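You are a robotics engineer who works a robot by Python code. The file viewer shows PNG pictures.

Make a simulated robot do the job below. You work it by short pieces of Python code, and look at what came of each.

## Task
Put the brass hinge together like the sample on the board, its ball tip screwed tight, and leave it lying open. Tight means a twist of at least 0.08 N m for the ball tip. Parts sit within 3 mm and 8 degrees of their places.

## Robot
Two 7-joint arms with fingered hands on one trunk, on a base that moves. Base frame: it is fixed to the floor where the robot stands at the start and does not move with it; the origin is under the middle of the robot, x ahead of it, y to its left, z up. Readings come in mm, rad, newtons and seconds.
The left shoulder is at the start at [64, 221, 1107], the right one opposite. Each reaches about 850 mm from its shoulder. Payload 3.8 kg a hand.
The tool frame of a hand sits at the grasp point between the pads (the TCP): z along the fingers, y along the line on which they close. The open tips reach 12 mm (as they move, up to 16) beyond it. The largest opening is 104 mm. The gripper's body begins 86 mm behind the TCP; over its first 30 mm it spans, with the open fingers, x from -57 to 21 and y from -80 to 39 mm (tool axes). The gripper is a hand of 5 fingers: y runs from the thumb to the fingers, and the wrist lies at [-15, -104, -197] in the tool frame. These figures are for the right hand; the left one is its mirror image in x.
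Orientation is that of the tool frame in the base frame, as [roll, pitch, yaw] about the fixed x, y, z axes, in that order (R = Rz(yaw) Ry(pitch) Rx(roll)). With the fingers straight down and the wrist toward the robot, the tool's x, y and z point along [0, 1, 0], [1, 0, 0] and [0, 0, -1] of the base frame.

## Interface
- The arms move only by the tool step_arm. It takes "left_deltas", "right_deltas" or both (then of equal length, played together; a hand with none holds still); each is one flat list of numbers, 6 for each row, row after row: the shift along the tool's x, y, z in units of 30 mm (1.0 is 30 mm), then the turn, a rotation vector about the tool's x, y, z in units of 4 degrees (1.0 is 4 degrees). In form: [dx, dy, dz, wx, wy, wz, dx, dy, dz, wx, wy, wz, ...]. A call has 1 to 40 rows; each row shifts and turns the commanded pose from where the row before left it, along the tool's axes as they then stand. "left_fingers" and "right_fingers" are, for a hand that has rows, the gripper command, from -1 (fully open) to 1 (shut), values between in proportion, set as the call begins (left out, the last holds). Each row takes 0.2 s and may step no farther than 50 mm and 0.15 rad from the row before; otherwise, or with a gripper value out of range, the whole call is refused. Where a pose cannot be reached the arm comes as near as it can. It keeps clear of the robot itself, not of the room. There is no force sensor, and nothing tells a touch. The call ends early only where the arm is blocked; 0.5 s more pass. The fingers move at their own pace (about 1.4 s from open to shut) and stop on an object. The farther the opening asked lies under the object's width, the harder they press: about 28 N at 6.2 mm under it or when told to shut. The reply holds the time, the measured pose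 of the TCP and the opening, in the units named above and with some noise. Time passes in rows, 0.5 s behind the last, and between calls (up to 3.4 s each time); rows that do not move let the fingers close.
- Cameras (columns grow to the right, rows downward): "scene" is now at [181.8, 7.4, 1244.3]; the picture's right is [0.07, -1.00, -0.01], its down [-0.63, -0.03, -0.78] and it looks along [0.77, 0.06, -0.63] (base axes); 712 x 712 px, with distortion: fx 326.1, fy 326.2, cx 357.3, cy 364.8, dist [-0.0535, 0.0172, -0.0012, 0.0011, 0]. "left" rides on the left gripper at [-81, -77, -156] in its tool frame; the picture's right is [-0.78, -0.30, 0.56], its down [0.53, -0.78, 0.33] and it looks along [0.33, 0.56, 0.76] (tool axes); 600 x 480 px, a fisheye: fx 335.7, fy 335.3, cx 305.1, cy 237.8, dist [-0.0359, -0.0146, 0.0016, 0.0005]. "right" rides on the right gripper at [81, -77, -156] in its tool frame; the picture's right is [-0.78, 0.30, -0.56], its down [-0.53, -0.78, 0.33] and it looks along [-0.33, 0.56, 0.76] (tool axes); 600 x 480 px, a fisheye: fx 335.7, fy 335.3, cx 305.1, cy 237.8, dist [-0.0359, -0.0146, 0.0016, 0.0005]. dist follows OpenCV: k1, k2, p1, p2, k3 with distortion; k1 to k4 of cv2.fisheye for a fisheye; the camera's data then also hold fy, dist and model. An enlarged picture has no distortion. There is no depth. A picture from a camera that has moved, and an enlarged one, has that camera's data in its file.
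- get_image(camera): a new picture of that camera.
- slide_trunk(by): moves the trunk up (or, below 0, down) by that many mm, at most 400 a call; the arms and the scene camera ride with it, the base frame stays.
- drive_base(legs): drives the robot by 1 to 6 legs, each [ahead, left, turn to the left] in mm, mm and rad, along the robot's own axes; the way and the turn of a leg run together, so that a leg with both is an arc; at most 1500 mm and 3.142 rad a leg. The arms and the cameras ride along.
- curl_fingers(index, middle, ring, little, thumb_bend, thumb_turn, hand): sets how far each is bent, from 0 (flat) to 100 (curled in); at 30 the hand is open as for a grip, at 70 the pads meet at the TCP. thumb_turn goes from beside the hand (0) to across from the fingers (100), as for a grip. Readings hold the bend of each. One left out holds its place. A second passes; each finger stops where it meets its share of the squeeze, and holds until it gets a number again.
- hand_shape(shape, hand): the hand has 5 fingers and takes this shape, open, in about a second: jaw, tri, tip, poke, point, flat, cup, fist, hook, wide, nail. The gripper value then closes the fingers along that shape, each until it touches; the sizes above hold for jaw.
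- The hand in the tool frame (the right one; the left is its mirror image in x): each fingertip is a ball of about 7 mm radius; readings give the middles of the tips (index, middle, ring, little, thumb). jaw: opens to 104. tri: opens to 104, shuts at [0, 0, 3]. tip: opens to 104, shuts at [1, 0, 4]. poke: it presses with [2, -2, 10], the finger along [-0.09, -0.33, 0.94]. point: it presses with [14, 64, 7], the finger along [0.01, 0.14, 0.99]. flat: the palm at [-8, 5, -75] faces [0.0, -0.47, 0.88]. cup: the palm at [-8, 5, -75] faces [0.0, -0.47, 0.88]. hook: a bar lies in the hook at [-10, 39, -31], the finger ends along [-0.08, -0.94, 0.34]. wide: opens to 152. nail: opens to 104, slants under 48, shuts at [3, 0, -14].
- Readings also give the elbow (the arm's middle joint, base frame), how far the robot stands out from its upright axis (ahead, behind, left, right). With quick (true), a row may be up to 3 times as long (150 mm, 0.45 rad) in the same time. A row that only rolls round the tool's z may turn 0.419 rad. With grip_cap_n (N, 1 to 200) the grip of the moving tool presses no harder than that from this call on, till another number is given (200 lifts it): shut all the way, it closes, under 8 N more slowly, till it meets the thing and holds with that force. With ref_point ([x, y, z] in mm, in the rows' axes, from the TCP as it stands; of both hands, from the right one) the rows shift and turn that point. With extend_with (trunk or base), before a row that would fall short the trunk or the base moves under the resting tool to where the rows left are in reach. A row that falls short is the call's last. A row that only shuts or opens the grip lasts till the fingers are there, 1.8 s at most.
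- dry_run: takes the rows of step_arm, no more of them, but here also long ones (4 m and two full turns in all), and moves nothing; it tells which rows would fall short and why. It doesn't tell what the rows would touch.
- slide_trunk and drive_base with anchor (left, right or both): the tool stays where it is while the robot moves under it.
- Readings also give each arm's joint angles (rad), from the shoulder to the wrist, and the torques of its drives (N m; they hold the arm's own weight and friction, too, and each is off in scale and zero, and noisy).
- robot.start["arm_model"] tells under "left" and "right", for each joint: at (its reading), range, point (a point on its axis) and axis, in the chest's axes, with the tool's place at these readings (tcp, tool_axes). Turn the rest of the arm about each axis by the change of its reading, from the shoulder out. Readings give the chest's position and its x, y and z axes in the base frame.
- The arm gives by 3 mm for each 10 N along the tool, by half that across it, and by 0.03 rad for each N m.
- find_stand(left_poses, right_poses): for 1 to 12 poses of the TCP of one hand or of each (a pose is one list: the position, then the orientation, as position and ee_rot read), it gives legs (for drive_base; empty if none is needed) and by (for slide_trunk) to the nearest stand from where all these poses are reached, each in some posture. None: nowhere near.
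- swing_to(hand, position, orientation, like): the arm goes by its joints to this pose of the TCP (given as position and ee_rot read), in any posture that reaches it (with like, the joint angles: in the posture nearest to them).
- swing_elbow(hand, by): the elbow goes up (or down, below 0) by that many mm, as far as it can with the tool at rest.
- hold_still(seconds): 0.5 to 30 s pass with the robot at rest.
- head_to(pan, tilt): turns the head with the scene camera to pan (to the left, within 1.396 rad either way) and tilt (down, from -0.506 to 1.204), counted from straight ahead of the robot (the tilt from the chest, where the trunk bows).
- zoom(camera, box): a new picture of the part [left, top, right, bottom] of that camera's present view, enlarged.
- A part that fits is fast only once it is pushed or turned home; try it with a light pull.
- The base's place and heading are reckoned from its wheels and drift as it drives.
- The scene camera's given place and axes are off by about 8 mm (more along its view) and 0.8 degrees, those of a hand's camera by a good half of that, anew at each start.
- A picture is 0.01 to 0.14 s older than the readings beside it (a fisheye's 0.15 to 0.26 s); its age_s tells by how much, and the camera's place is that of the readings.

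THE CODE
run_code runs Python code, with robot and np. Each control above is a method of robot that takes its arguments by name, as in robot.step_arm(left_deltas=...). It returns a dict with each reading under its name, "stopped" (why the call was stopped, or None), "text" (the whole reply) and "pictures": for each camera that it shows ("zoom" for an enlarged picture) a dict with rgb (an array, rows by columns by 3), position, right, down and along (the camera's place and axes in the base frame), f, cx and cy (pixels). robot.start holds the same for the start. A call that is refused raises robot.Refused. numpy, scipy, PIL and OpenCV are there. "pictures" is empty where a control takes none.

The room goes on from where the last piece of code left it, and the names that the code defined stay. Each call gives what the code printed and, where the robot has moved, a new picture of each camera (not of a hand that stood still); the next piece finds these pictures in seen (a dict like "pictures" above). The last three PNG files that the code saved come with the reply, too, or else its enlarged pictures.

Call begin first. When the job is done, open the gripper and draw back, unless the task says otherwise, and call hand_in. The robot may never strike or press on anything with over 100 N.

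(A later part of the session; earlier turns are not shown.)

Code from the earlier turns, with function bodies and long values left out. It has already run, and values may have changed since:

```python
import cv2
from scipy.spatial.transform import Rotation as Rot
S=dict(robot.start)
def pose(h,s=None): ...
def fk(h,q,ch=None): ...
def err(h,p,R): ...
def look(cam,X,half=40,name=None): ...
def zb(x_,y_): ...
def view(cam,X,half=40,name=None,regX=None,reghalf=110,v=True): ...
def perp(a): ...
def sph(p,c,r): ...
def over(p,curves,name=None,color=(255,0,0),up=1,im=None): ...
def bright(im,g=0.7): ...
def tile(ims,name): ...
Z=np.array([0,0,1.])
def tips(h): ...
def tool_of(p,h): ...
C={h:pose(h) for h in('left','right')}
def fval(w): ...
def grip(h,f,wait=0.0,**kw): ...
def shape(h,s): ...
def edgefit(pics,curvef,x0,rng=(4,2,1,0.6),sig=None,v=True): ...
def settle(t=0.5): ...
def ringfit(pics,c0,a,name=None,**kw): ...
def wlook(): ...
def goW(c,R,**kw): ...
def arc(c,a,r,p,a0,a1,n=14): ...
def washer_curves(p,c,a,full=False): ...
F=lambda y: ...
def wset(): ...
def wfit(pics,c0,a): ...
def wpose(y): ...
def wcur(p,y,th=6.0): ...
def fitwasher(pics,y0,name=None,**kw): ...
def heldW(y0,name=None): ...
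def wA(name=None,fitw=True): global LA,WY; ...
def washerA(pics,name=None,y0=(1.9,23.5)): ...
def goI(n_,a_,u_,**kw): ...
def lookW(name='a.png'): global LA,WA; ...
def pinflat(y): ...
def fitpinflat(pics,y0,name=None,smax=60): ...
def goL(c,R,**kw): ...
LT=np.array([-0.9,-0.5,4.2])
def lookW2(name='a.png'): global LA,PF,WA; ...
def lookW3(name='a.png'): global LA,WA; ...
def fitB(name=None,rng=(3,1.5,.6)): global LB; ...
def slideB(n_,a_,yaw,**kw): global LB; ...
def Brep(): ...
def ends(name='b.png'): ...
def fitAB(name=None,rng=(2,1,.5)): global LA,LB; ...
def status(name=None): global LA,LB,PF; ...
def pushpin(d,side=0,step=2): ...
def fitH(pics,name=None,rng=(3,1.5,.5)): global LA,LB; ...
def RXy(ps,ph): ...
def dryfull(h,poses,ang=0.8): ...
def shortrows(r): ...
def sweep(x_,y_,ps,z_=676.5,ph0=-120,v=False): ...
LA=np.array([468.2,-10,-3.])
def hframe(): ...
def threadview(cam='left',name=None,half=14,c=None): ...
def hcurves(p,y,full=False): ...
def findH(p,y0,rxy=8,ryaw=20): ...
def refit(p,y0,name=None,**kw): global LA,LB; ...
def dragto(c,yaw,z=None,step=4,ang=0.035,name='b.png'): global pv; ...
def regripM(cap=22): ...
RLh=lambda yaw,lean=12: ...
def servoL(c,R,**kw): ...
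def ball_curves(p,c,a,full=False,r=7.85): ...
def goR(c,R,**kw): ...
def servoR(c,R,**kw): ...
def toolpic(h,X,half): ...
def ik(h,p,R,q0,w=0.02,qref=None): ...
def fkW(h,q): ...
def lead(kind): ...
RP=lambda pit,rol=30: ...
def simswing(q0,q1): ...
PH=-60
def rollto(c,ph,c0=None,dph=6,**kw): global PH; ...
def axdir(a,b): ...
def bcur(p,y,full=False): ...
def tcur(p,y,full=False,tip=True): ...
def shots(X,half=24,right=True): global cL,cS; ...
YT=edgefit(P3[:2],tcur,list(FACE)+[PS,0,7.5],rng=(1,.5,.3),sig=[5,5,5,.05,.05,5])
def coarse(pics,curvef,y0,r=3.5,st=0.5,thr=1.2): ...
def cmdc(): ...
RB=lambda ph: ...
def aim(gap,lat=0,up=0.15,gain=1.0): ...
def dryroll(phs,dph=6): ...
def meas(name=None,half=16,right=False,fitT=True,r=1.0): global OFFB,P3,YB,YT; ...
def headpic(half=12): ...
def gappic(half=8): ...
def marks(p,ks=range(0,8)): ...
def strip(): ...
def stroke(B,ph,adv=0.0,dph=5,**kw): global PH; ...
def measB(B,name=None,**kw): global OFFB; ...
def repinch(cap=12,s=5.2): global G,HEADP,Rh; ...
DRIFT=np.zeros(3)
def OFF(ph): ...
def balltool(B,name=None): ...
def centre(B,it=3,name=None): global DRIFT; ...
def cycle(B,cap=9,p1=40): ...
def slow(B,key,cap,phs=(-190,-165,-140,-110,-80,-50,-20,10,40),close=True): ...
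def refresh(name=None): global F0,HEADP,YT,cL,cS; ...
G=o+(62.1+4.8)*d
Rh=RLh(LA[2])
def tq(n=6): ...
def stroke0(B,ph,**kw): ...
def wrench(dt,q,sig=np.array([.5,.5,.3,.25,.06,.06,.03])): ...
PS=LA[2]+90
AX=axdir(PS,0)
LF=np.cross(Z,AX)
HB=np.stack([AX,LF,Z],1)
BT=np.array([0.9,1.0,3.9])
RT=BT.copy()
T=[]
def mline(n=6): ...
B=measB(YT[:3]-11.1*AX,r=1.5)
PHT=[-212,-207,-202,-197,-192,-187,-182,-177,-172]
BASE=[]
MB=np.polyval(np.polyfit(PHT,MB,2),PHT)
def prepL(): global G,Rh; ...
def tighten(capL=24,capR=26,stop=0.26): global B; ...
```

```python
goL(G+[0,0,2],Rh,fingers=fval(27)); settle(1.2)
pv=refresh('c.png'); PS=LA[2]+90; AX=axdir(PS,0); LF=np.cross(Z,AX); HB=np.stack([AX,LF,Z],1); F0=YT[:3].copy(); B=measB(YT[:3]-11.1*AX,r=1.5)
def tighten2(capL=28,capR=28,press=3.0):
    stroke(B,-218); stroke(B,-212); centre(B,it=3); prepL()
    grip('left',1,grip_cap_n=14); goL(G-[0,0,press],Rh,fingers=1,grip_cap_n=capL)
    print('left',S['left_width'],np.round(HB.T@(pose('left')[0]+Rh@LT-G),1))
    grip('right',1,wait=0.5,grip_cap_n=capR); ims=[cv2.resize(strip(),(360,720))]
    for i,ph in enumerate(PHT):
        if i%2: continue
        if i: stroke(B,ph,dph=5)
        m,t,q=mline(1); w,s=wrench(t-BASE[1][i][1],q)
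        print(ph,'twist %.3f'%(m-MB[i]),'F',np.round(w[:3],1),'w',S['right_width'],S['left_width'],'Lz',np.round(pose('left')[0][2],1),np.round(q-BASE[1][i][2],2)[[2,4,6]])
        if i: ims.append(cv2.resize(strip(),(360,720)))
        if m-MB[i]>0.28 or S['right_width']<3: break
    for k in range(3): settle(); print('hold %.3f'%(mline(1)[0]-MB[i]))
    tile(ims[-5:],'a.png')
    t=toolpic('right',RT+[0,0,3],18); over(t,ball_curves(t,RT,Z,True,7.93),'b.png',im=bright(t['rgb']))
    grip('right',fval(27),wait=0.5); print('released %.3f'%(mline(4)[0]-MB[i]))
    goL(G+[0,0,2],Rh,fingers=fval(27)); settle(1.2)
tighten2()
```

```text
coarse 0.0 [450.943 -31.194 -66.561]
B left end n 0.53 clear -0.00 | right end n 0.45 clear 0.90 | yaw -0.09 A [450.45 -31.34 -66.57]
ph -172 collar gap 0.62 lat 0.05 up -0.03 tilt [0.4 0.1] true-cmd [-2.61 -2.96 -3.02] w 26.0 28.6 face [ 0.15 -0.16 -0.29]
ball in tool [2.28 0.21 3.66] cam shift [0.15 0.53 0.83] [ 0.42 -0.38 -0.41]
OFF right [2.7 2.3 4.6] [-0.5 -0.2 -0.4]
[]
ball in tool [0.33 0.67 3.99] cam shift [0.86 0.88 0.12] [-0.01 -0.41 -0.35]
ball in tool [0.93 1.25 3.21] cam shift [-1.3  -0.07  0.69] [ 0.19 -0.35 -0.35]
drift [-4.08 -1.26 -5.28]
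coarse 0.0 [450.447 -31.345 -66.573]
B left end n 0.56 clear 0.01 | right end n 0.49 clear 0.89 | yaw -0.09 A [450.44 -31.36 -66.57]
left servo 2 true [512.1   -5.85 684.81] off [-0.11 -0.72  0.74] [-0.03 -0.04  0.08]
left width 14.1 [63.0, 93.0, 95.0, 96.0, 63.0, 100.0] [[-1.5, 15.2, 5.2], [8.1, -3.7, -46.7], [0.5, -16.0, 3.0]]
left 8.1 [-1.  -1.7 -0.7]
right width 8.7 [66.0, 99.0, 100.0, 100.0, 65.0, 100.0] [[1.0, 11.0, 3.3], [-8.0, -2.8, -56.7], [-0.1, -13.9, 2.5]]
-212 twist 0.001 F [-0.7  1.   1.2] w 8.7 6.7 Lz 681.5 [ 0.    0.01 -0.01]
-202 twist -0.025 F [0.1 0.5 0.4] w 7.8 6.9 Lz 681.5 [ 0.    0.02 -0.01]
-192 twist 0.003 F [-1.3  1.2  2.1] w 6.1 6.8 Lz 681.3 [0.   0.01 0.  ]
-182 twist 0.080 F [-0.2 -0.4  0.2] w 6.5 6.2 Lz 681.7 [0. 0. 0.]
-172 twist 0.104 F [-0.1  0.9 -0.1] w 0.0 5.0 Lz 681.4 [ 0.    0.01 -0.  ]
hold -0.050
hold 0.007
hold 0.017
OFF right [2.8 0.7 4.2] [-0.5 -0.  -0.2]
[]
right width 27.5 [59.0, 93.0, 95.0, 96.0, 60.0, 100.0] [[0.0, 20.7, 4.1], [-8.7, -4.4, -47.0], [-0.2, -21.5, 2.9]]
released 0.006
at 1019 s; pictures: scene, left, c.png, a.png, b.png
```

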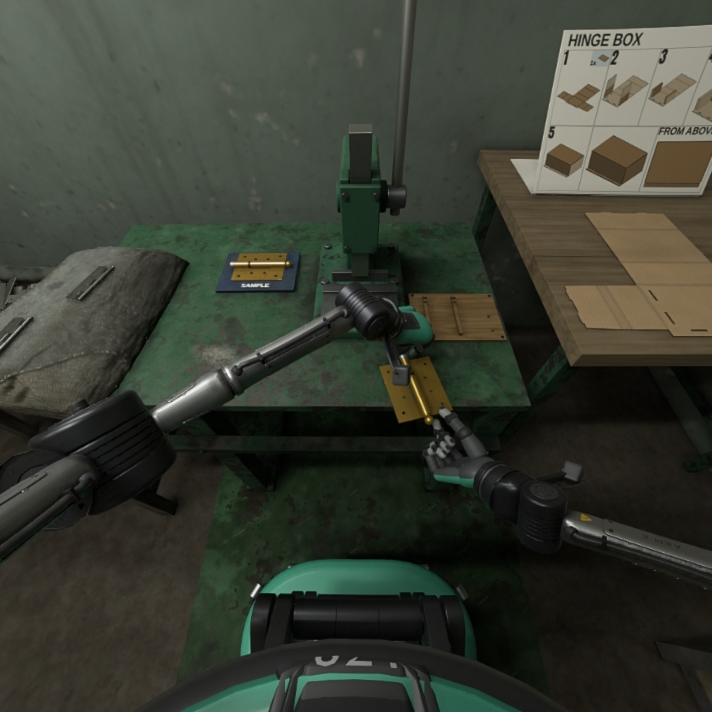

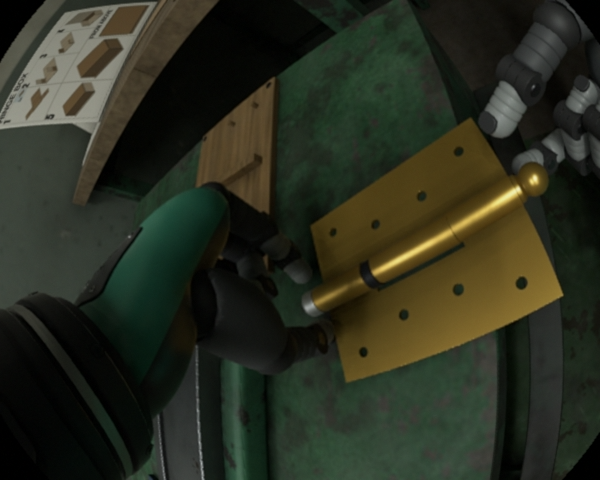

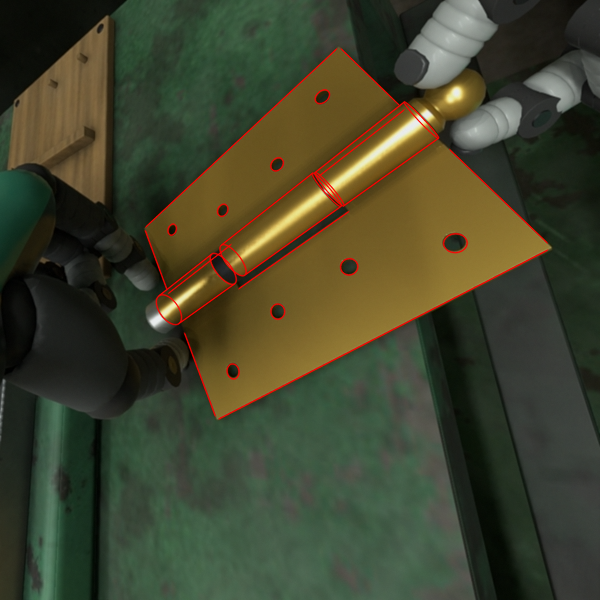

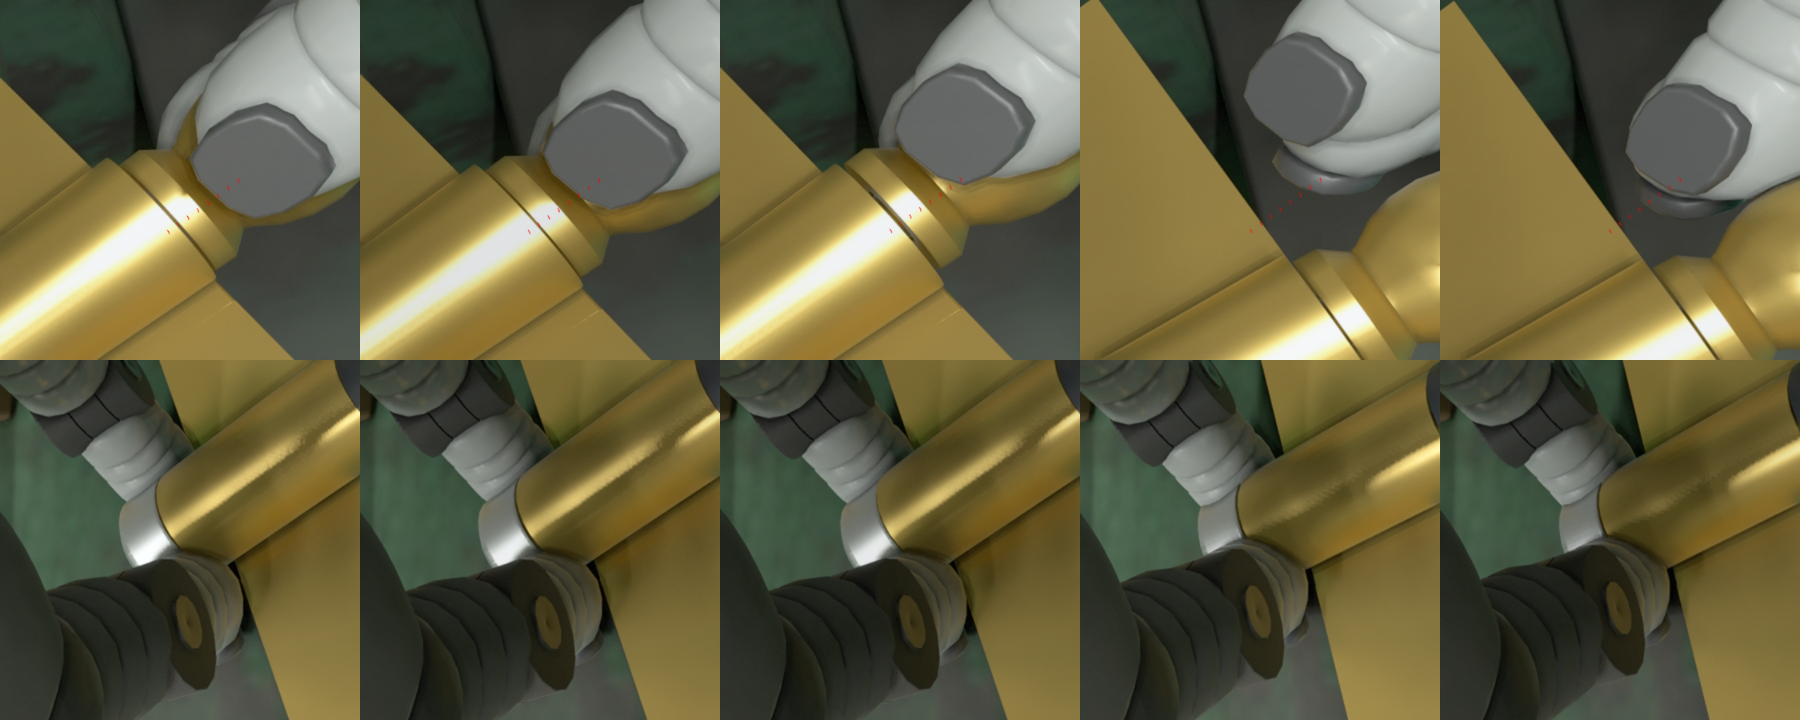

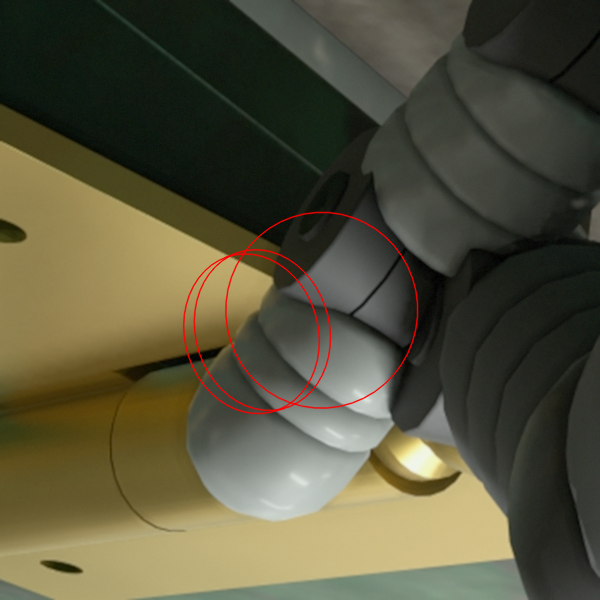

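```python
goR(cmdc()-35*AX,RB(PH),step=8)
pv=view('left',[470,-20,672],90,v=False); refit(pv,[449,-23,-74],'a.png',rxy=6,ryaw=6); pv=refresh()
PS=LA[2]+90; AX=axdir(PS,0); LF=np.cross(Z,AX); HB=np.stack([AX,LF,Z],1); F0=YT[:3].copy(); B=measB(YT[:3]-11.1*AX,'b.png',r=1.5); print(PS,F0)
# re-seat my tracked pose on the readings
e=[]
for i in range(8): settle(); e.append(np.r_[err('right',*C['right'])])
e=np.mean(e,0); print(np.round(e,2))
C['right']=(C['right'][0]-e[:3],Rot.from_rotvec(-np.radians(e[3:])).as_matrix()@C['right'][1])
def OFF(ph): return DRIFT
DRIFT=np.zeros(3)
goR(B-35*AX,RB(PH),step=8); stroke(B-35*AX,-116); print(S['right_joint angles']); dryroll([-60])
```

```text
coarse 0.01 [447. -22. -75.]
B left end n 0.59 clear 0.92 | right end n -0.01 clear -0.01 | yaw -0.73 A [447.34 -22.28 -75.16]
coarse 0.01 [447.338 -22.277 -75.161]
B left end n 0.61 clear 0.95 | right end n 0.02 clear -0.04 | yaw -0.72 A [447.35 -22.28 -75.15]
ph -172 collar gap 0.17 lat 0.01 up -0.32 tilt [-0.2 -0.3] true-cmd [32.29 24.52 -4.49] w 27.5 26.6 face [ 0.07  0.12 -0.15]
14.847125415555539 [387.422 -39.147 675.835]
[ 2.42  2.02  3.21 -0.56 -0.11 -0.28]
[-0.41, 0.712, -0.274, 1.993, -0.955, 0.346, -0.688]
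[] every row is in reach
at 1028 s; pictures: scene, right, a.png, b.png
```

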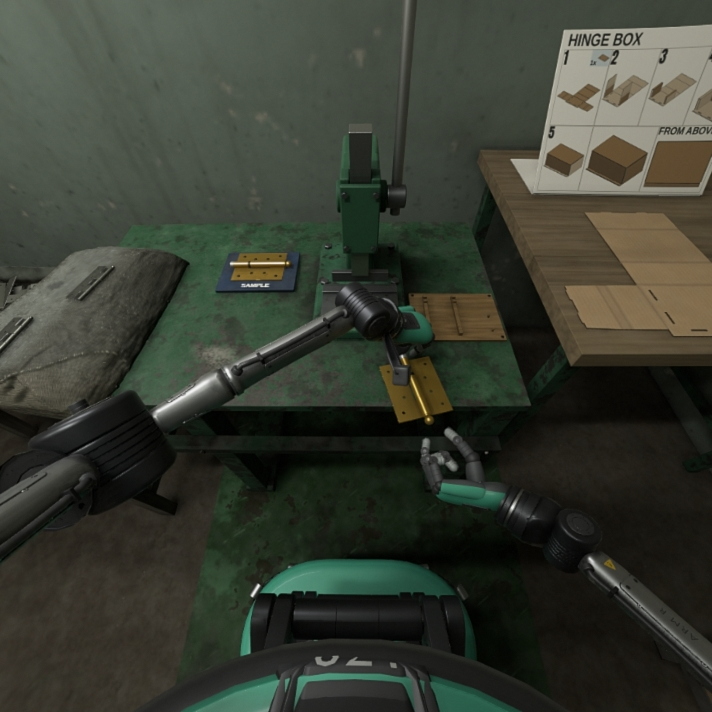

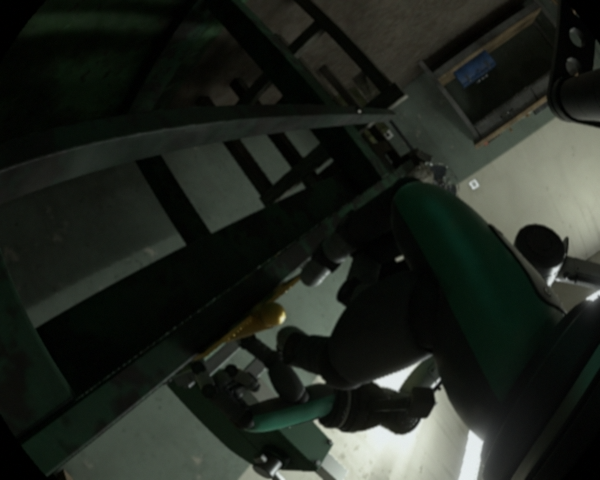

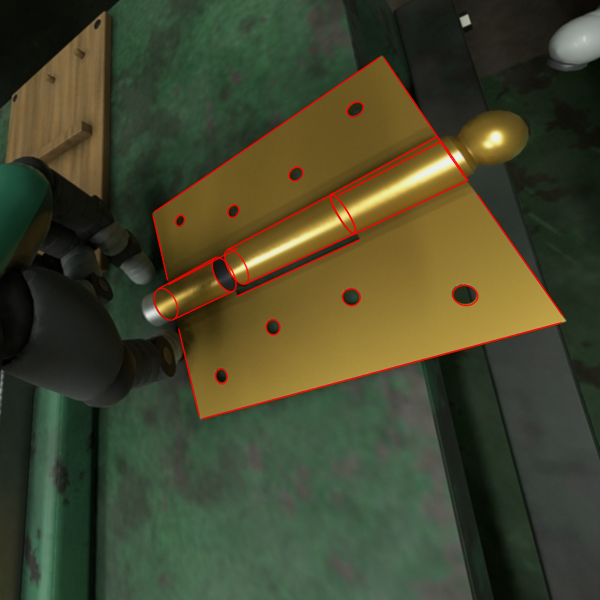

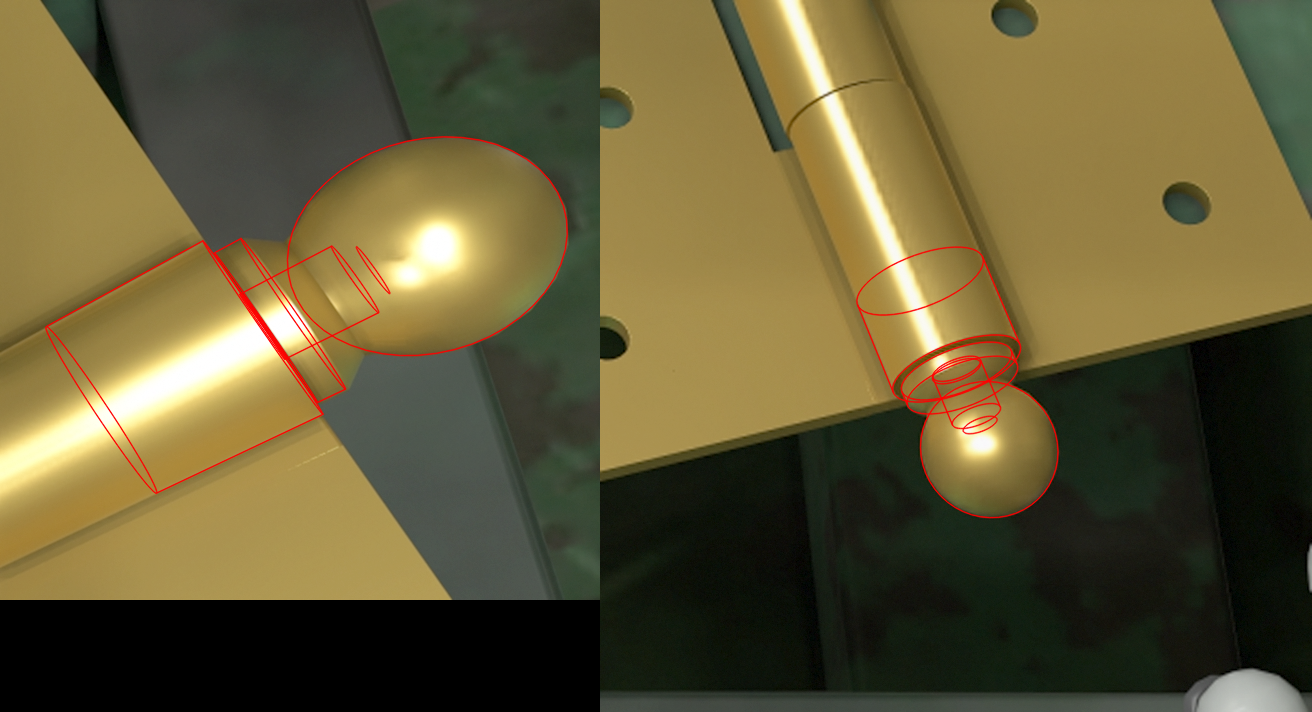

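```python
PHT=[-95,-87,-79,-71,-63,-55]
BT=np.array([1.1,1.0,3.9]); RT=BT.copy()
def balltool(B,name=None):
    obs=[]
    for k in range(3):
        if k: settle()
        q=look('right',B+4*AX,20); cb=lambda p_,x:sph(p_,x,7.93)
        g=B+np.array([0.6,1.2,1.0]); x=coarse([q],cb,g,r=2.5,st=0.5); ray_=(x-q['position'])/np.linalg.norm(x-q['position']); x=x+ray_*((g-x)@ray_)
        x=edgefit([q],cb,x,rng=(1.0,.6,.4),sig=[.5,.5,.5],v=False); tp,tR=tool_of(q,'right'); obs.append(tR.T@(x-tp))
    if name: over(q,cb(q,x),name,im=bright(q['rgb'],.5))
    bt=np.mean(obs,0); print('ball in tool',np.round(bt,2),np.round(np.std(obs,0),2)); return bt,tR
stroke(B-35*AX,-100); goR(B-10*AX,RB(PH),step=6); goR(B-2*AX,RB(PH),step=3); stroke(B,PHT[0])
centre(B,it=3,name='a.png'); B=measB(B,'b.png',half=24)
BASE=[]
for k in range(2):
    stroke(B,PHT[0]-6); row=[]
    for ph in PHT:
        stroke(B,ph,dph=4); a=mline(1); b=[]
        for j in range(3): settle(); b.append(mline(1))
        row.append((a[0],np.mean([x[0] for x in b]),np.mean([x[1] for x in b],0),a[2]))
    BASE.append(row); print(np.round([x[0] for x in row],3),np.round([x[1] for x in row],3),row[0][3],row[-1][3])
```

```text
ball in tool [1.63 2.04 2.68] [0.02 0.05 0.03]
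ball in tool [0.12 1.78 3.72] [0.03 0.01 0.03]
ball in tool [0.66 0.88 4.69] [0.02 0.01 0.03]
drift [ 1.39 -1.65 -0.15]
ph -95 collar gap 0.20 lat 0.13 up -0.21 tilt [0.2 0.2] true-cmd [ 1.39 -1.65 -0.16] w 27.5 26.6 face [ 0.09  0.08 -0.18]
[0.292 0.286 0.171 0.257 0.229 0.116] [0.243 0.216 0.221 0.213 0.183 0.159] [-0.258  0.569 -0.26   1.782 -0.747  0.632 -0.621] [-0.157  0.374 -0.243  1.445 -0.389  1.084 -0.45 ]
[0.165 0.276 0.232 0.199 0.247 0.216] [0.224 0.229 0.233 0.191 0.191 0.162] [-0.26   0.565 -0.262  1.778 -0.737  0.63  -0.634] [-0.154  0.377 -0.248  1.44  -0.379  1.087 -0.45 ]
at 1068 s; pictures: scene, right, a.png, b.png
```

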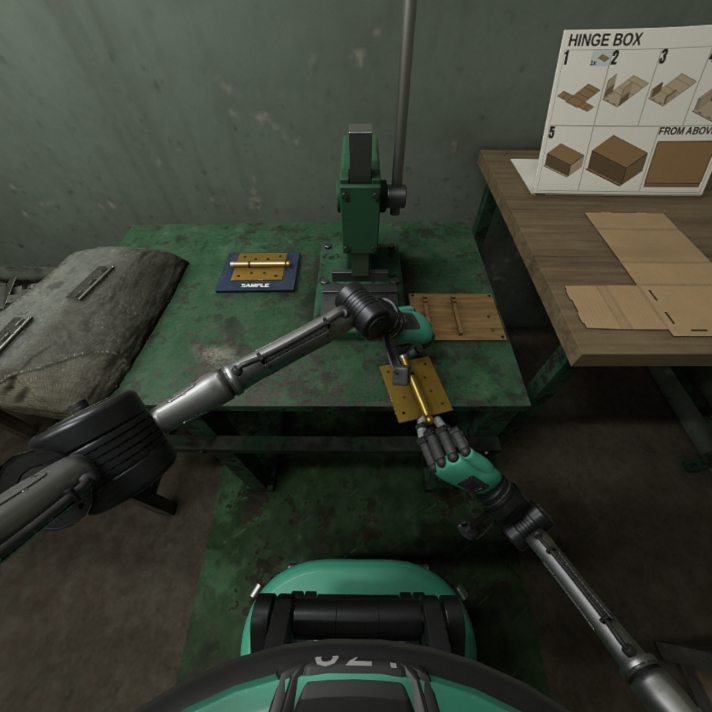

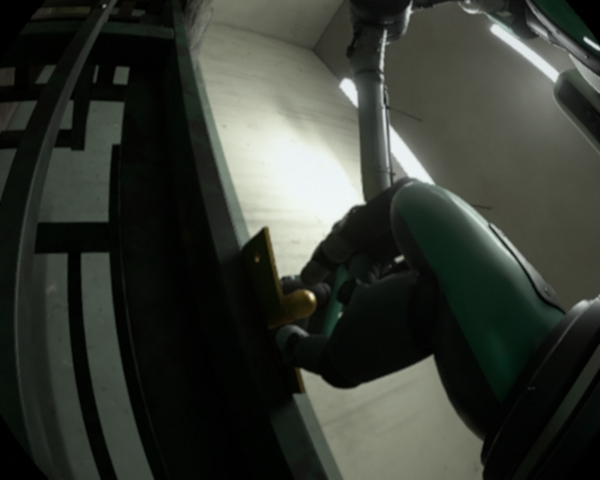

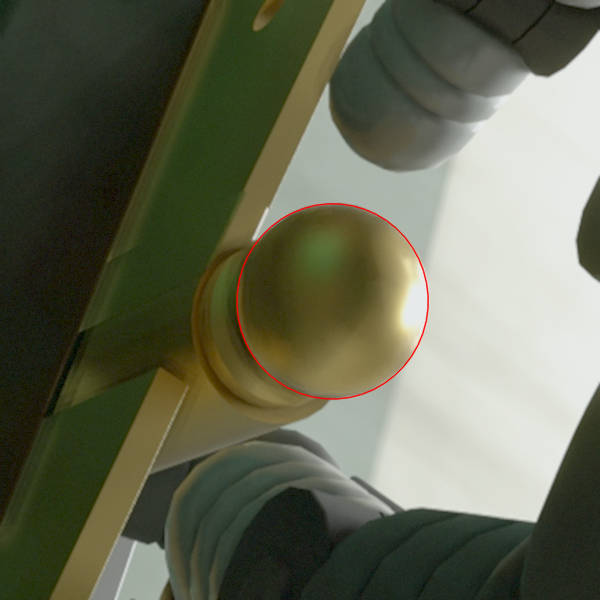

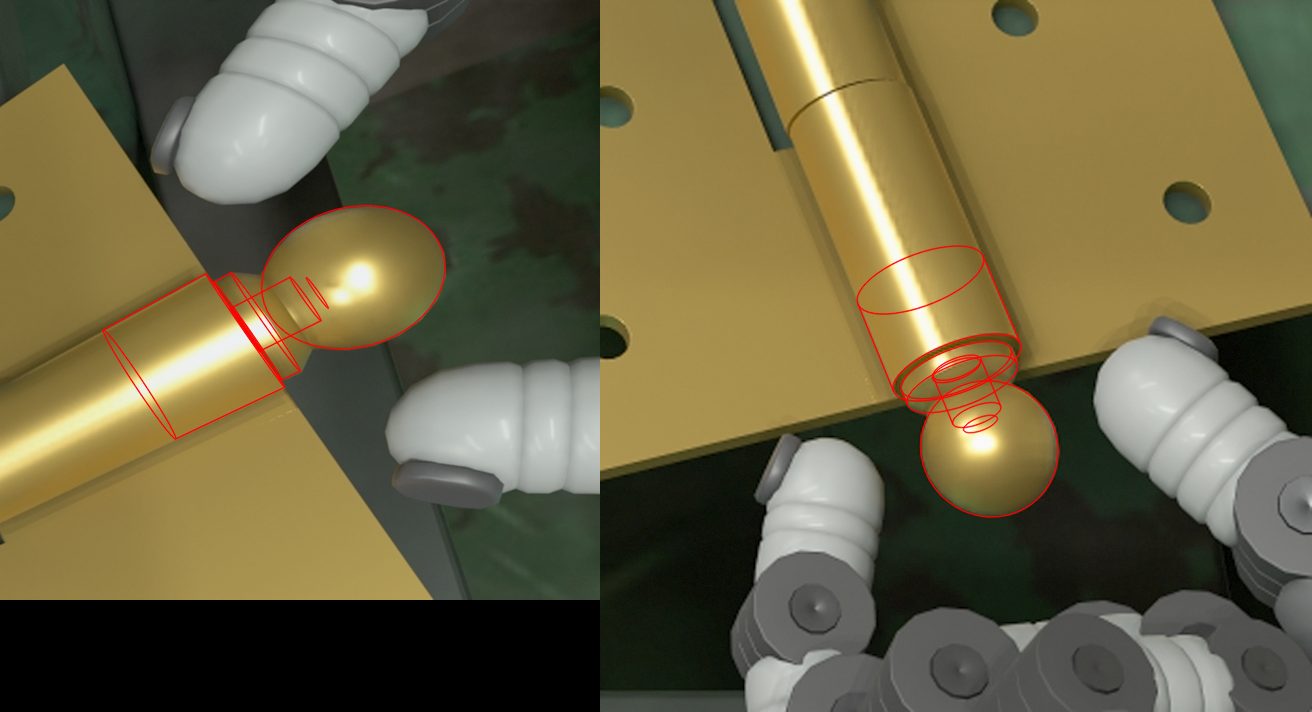

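```python
MB=np.mean([[x[1] for x in r] for r in BASE],0); MB=np.polyval(np.polyfit(PHT,MB,2),PHT)
def tighten3(capL=28,capR=28,press=3.0,stop=0.25):
    global B
    stroke(B,PHT[0]-6); stroke(B,PHT[0]); prepL()
    grip('left',1,wait=1.0,grip_cap_n=12); goL(G-[0,0,press],Rh); settle()
    pv=refresh(); B=measB(YT[:3]-10.9*AX,r=1.5); goR(B-OFF(PH),RB(PH)); centre(B,it=3)
    grip('left',1,grip_cap_n=capL)
    grip('right',1,wait=0.5,grip_cap_n=capR); ims=[]
    for i,ph in enumerate(PHT):
        if i: stroke(B,ph,dph=4)
        m0=mline(1)[0]; settle(); m,t,q=mline(2); w,s=wrench(t-BASE[1][i][2],q)
        print(ph,'twist first %.3f settled %.3f'%(m0-MB[i],m-MB[i]),'F',np.round(w[:3],1),'w',S['right_width'],S['left_width'],'Lz',np.round(pose('left')[0][2],1),np.round(q-BASE[1][i][3],2)[[2,4,6]])
        ims.append(cv2.resize(strip(),(300,600)))
        if m-MB[i]>stop or S['right_width']<5.5: break
    tile(ims,'a.png')
    t=toolpic('right',RT+[0,0,3],18); over(t,ball_curves(t,RT,Z,True,7.93),'b.png',im=bright(t['rgb']))
    grip('right',fval(27),wait=0.5); print('released %.3f'%(mline(4)[0]-MB[i]))
    goL(G+[0,0,2],Rh,fingers=fval(27)); settle(1.2)
tighten3()
```

```text
coarse 0.01 [447.348 -22.285 -75.153]
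B left end n 0.63 clear 0.94 | right end n 0.03 clear -0.04 | yaw -0.73 A [447.33 -22.29 -75.15]
left servo 2 true [511.66  -6.38 684.25] off [-0.66 -0.81  0.17] [ 0.05 -0.05 -0.04]
left width 9.9 [65.0, 100.0, 100.0, 100.0, 66.0, 100.0] [[-1.6, 11.7, 4.3], [8.5, -2.3, -58.9], [0.1, -12.9, 3.4]]
coarse 0.0 [447.33  -22.287 -75.148]
B left end n 0.54 clear 0.99 | right end n 0.18 clear -0.09 | yaw -0.43 A [447.37 -22.35 -75.37]
ph -95 collar gap 0.35 lat 0.24 up -0.11 tilt [-0.2  0.7] true-cmd [ 1.11 -1.11  0.14] w 27.5 10.7 face [-0.03  0.42  0.1 ]
ball in tool [0.75 1.93 5.66] [0.02 0.01 0.02]
ball in tool [1.26 0.14 2.64] [0.01 0.02 0.04]
ball in tool [1.1  0.75 4.06] [0.02 0.02 0.05]
drift [ 0.64 -1.93 -0.33]
left width 8.5 [66.0, 100.0, 100.0, 100.0, 66.0, 100.0] [[-0.4, 10.6, 3.8], [8.4, -1.8, -57.6], [0.2, -12.3, 3.2]]
right width 8.8 [67.0, 99.0, 100.0, 100.0, 66.0, 100.0] [[0.8, 10.0, 4.2], [-8.7, -3.1, -56.0], [-0.5, -11.6, 2.0]]
-95 twist first -0.023 settled 0.004 F [-0.7 -0.3 -0.7] w 8.8 7.5 Lz 681.5 [-0.01  0.01 -0.01]
-87 twist first 0.076 settled 0.018 F [-0.7 -0.3  0.5] w 8.9 7.5 Lz 681.5 [-0.01  0.01 -0.01]
-79 twist first 0.086 settled 0.069 F [-0.  -0.3  0.6] w 8.8 7.5 Lz 681.5 [-0.01  0.01  0.  ]
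-71 twist first 0.120 settled 0.144 F [-0.1 -0.2 -0. ] w 9.0 7.6 Lz 681.4 [-0.01  0.   -0.01]
-63 twist first 0.156 settled 0.113 F [ 1.4 -0.2 -1.1] w 8.7 8.1 Lz 681.4 [-0.01  0.   -0.01]
-55 twist first 0.157 settled 0.087 F [ 0.1  1.3 -4.4] w 8.7 5.5 Lz 688.9 [-0.01  0.   -0.01]
right width 26.5 [59.0, 93.0, 95.0, 96.0, 59.0, 100.0] [[0.0, 20.5, 4.5], [-7.6, -3.6, -46.8], [-0.4, -22.0, 2.8]]
released -0.000
at 1103 s; pictures: scene, left, a.png, b.png
```

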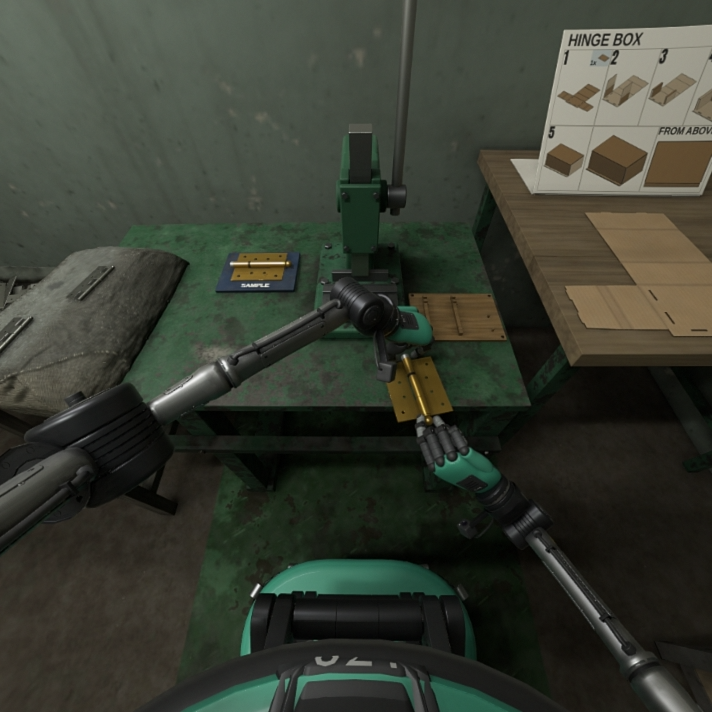

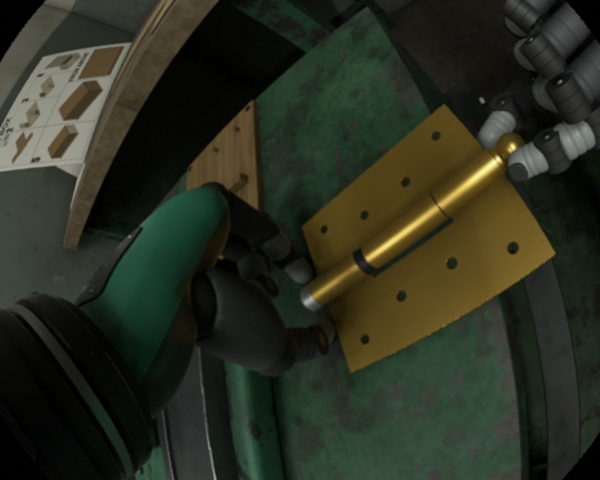

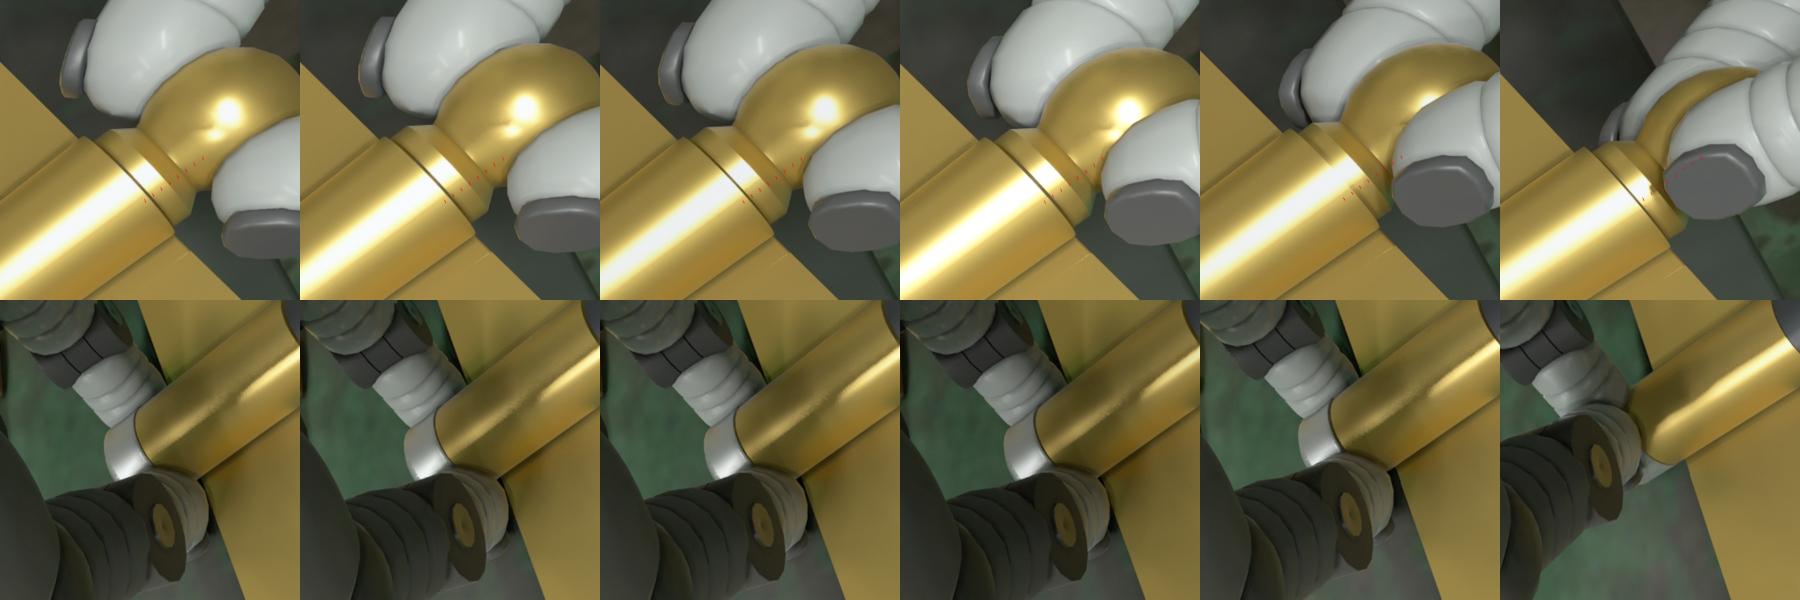

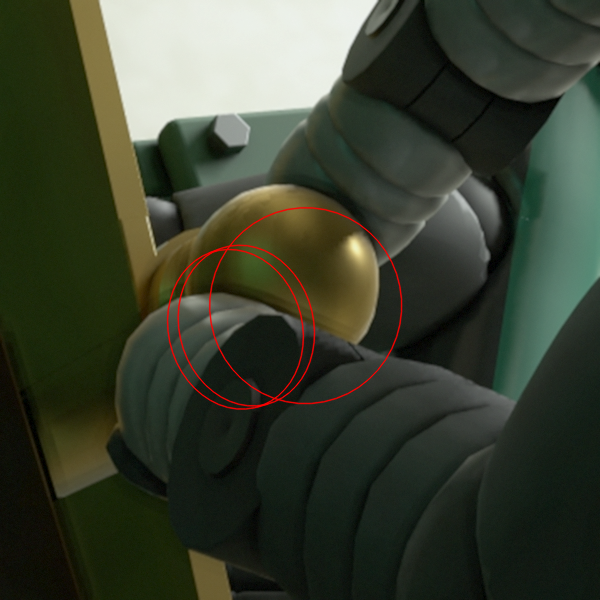

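```python
pv=refresh(); B=measB(YT[:3]-10.9*AX,r=1.5)
def tighten4(press=5.5):
    global B
    stroke(B,PHT[0]-6); stroke(B,PHT[0]); prepL()
    grip('left',1,wait=1.0,grip_cap_n=12); goL(G-[0,0,press],Rh,step=2); settle()
    pv=refresh(); B=measB(YT[:3]-10.9*AX,r=1.5); goR(B-OFF(PH),RB(PH)); centre(B,it=4)
    grip('left',1,grip_cap_n=28)
    grip('right',1,wait=0.5,grip_cap_n=28); ims=[]
    for i in(0,3,4,5):
        ph=PHT[i]
        if i: stroke(B,ph,dph=8)
        m0=mline(1)[0]; settle(); m,t,q=mline(1); w,s=wrench(t-BASE[1][i][2],q); Lz=pose('left')[0][2]
        print(ph,'twist first %.3f settled %.3f'%(m0-MB[i],m-MB[i]),'F',np.round(w[:3],1),'w',S['right_width'],S['left_width'],'Lz',np.round(Lz,1))
        ims.append(cv2.resize(strip(),(300,600)))
        if m-MB[i]>0.22 or S['right_width']<5.5 or Lz>683.5: break
    print('hold',np.round([mline(2)[0]-MB[i] for k in range(2)],3))
    grip('right',fval(27),wait=0.5); print('released %.3f'%(mline(4)[0]-MB[i]))
    goL(G,Rh,fingers=1,grip_cap_n=8); goL(G+[0,0,2],Rh,fingers=fval(27)); settle(1.2); tile(ims,'a.png')
tighten4()
pv=refresh('b.png'); B=measB(YT[:3]-10.9*AX,'c.png',r=1.5)
```

```text
coarse 0.02 [447.366 -23.351 -77.367]
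B left end n 0.71 clear 0.27 | right end n 0.74 clear 0.63 | yaw 0.04 A [447.34 -23.75 -77.79]
ph -55 collar gap 0.45 lat 0.00 up -0.13 tilt [-1.9  0.4] true-cmd [ 0.24 -0.59 -0.37] w 26.5 27.3 face [-0.35  1.69  0.03]
coarse 0.02 [447.343 -23.749 -77.787]
B left end n 0.52 clear 0.07 | right end n 0.47 clear 0.83 | yaw -0.06 A [447.49 -23.69 -77.73]
left servo 2 true [512.84  -9.17 684.03] off [-0.32  0.75 -0.05] [ 0.04 -0.03  0.04]
left width 10.2 [66.0, 97.0, 99.0, 100.0, 65.0, 100.0] [[-0.8, 10.5, 4.0], [8.6, -3.0, -53.0], [0.0, -14.1, 2.7]]
coarse 0.0 [447.486 -23.693 -77.73 ]
B left end n 0.61 clear 0.12 | right end n 0.46 clear 0.78 | yaw -0.19 A [447.46 -23.61 -77.6 ]
ph -95 collar gap 0.69 lat 0.19 up -0.13 tilt [-1.9  0.6] true-cmd [ 0.56 -1.93 -0.23] w 26.4 9.6 face [-0.19  1.52  0.16]
ball in tool [2.01 0.9  3.65] [0.04 0.01 0.03]
ball in tool [1.35 1.21 4.41] [0.03 0.02 0.04]
ball in tool [0.8  0.88 3.96] [0.03 0.02 0.03]
drift [ 0.51 -1.9   0.79]
left width 8.6 [66.0, 100.0, 100.0, 100.0, 65.0, 100.0] [[-0.8, 10.5, 4.0], [8.0, -2.4, -58.1], [0.5, -12.9, 2.6]]
right width 6.1 [66.0, 99.0, 100.0, 100.0, 65.0, 100.0] [[0.8, 10.0, 4.3], [-8.1, -3.3, -56.6], [-0.1, -12.5, 3.5]]
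-95 twist first 0.026 settled 0.007 F [-0.8 -0.4  0.4] w 6.1 7.7 Lz 680.1
-71 twist first 0.102 settled 0.051 F [-0.7 -0.5  1.9] w 5.5 7.8 Lz 680.2
-63 twist first 0.121 settled 0.089 F [-0.2  0.2  0.6] w 5.4 7.3 Lz 680.5
hold [0.103 0.068]
right width 28.2 [59.0, 93.0, 95.0, 96.0, 60.0, 100.0] [[-0.1, 20.3, 3.7], [-8.1, -3.8, -47.1], [-1.0, -23.6, 2.8]]
released -0.072
coarse 3.34 [442.457 -18.606 -74.596]
B left end n -5.08 clear -0.40 | right end n -4.29 clear 1.31 | yaw 0.97 A [442.42 -21.22 -75.72]
ph -63 collar gap 2.05 lat -0.76 up -0.80 tilt [0.4 0.8] true-cmd [-4.21 -2.8  -1.43] w 26.5 28.9 face [-3.55  1.99 -1.35]
at 1132 s; pictures: scene, right, a.png, b.png, c.png
```

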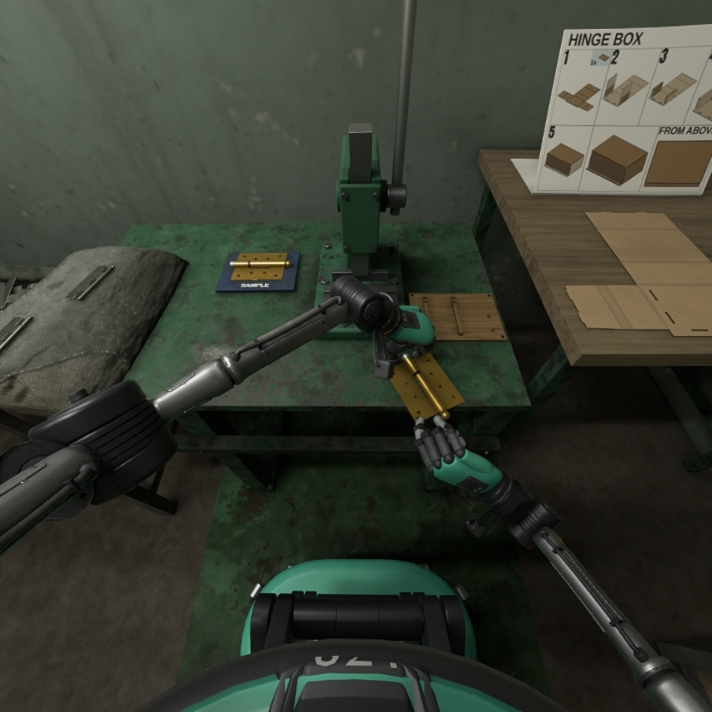

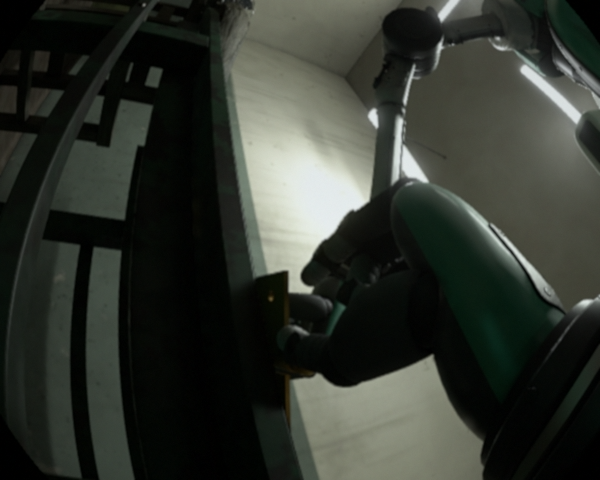

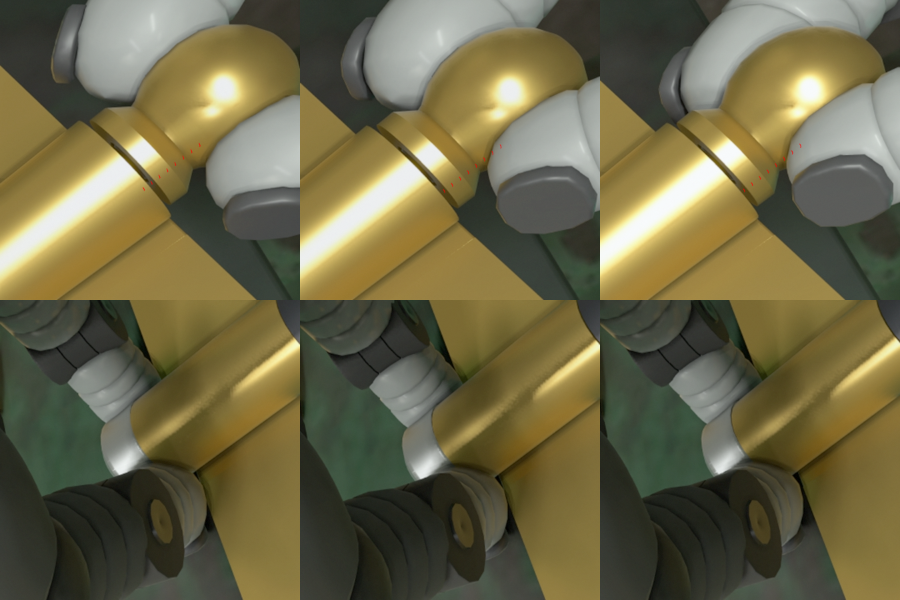

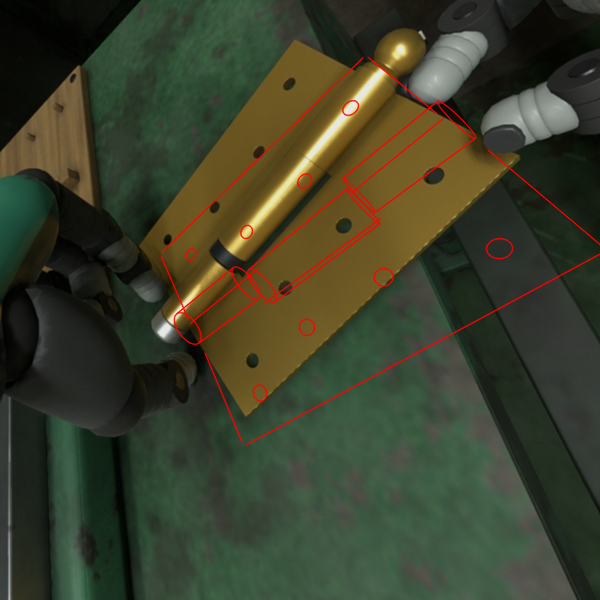

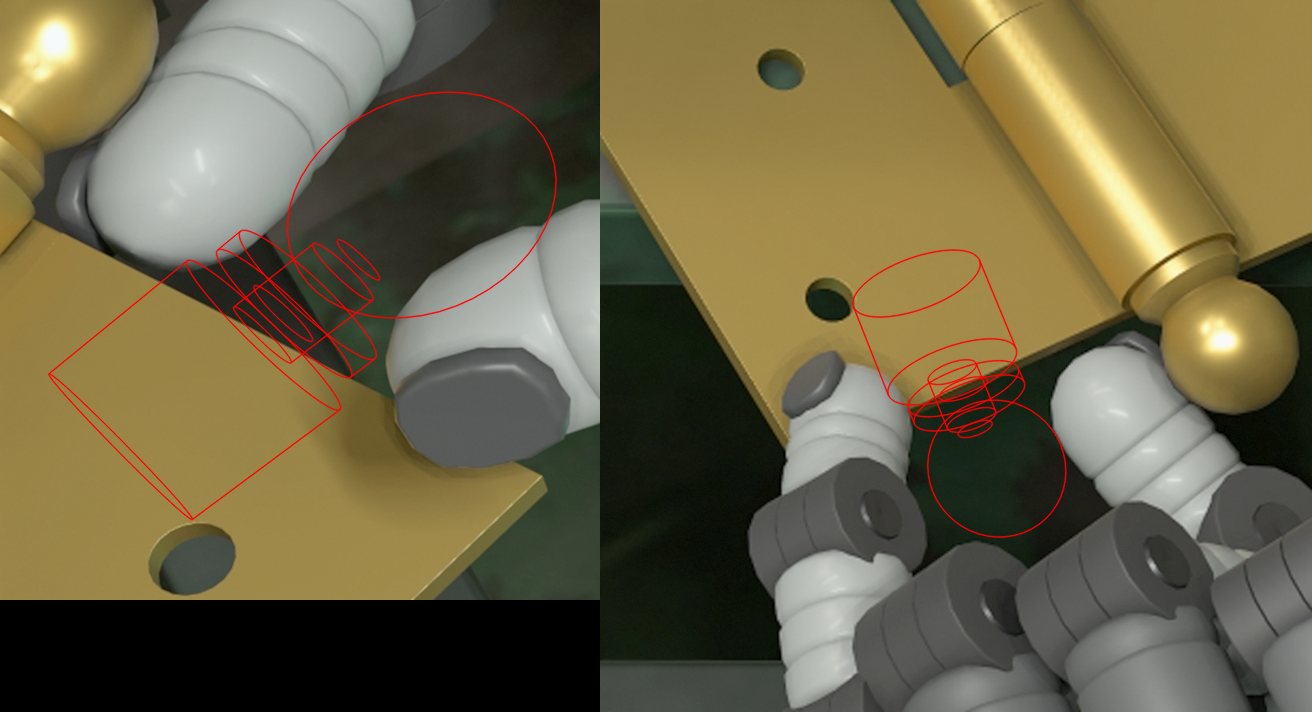

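```python
goR(cmdc()-45*AX,RB(PH),step=6); settle()
pv=view('left',[470,-20,672],90,v=False); refit(pv,[452,-40,-62],'a.png',rxy=9,ryaw=8); o,d,R=hframe(); print('face',o-62.1*d,'head',o+62.1*d,'bench-edge margin of centre',o[0]-407.5)
```

```text
coarse 0.0 [451. -40. -65.]
B left end n 0.54 clear 1.27 | right end n 0.22 clear -0.37 | yaw -0.38 A [451.55 -39.36 -64.96]
face [395.291 -65.65  676.52 ] head [507.814 -13.074 676.52 ] bench-edge margin of centre 44.05284568291842
at 1134 s; pictures: scene, right, a.png
```

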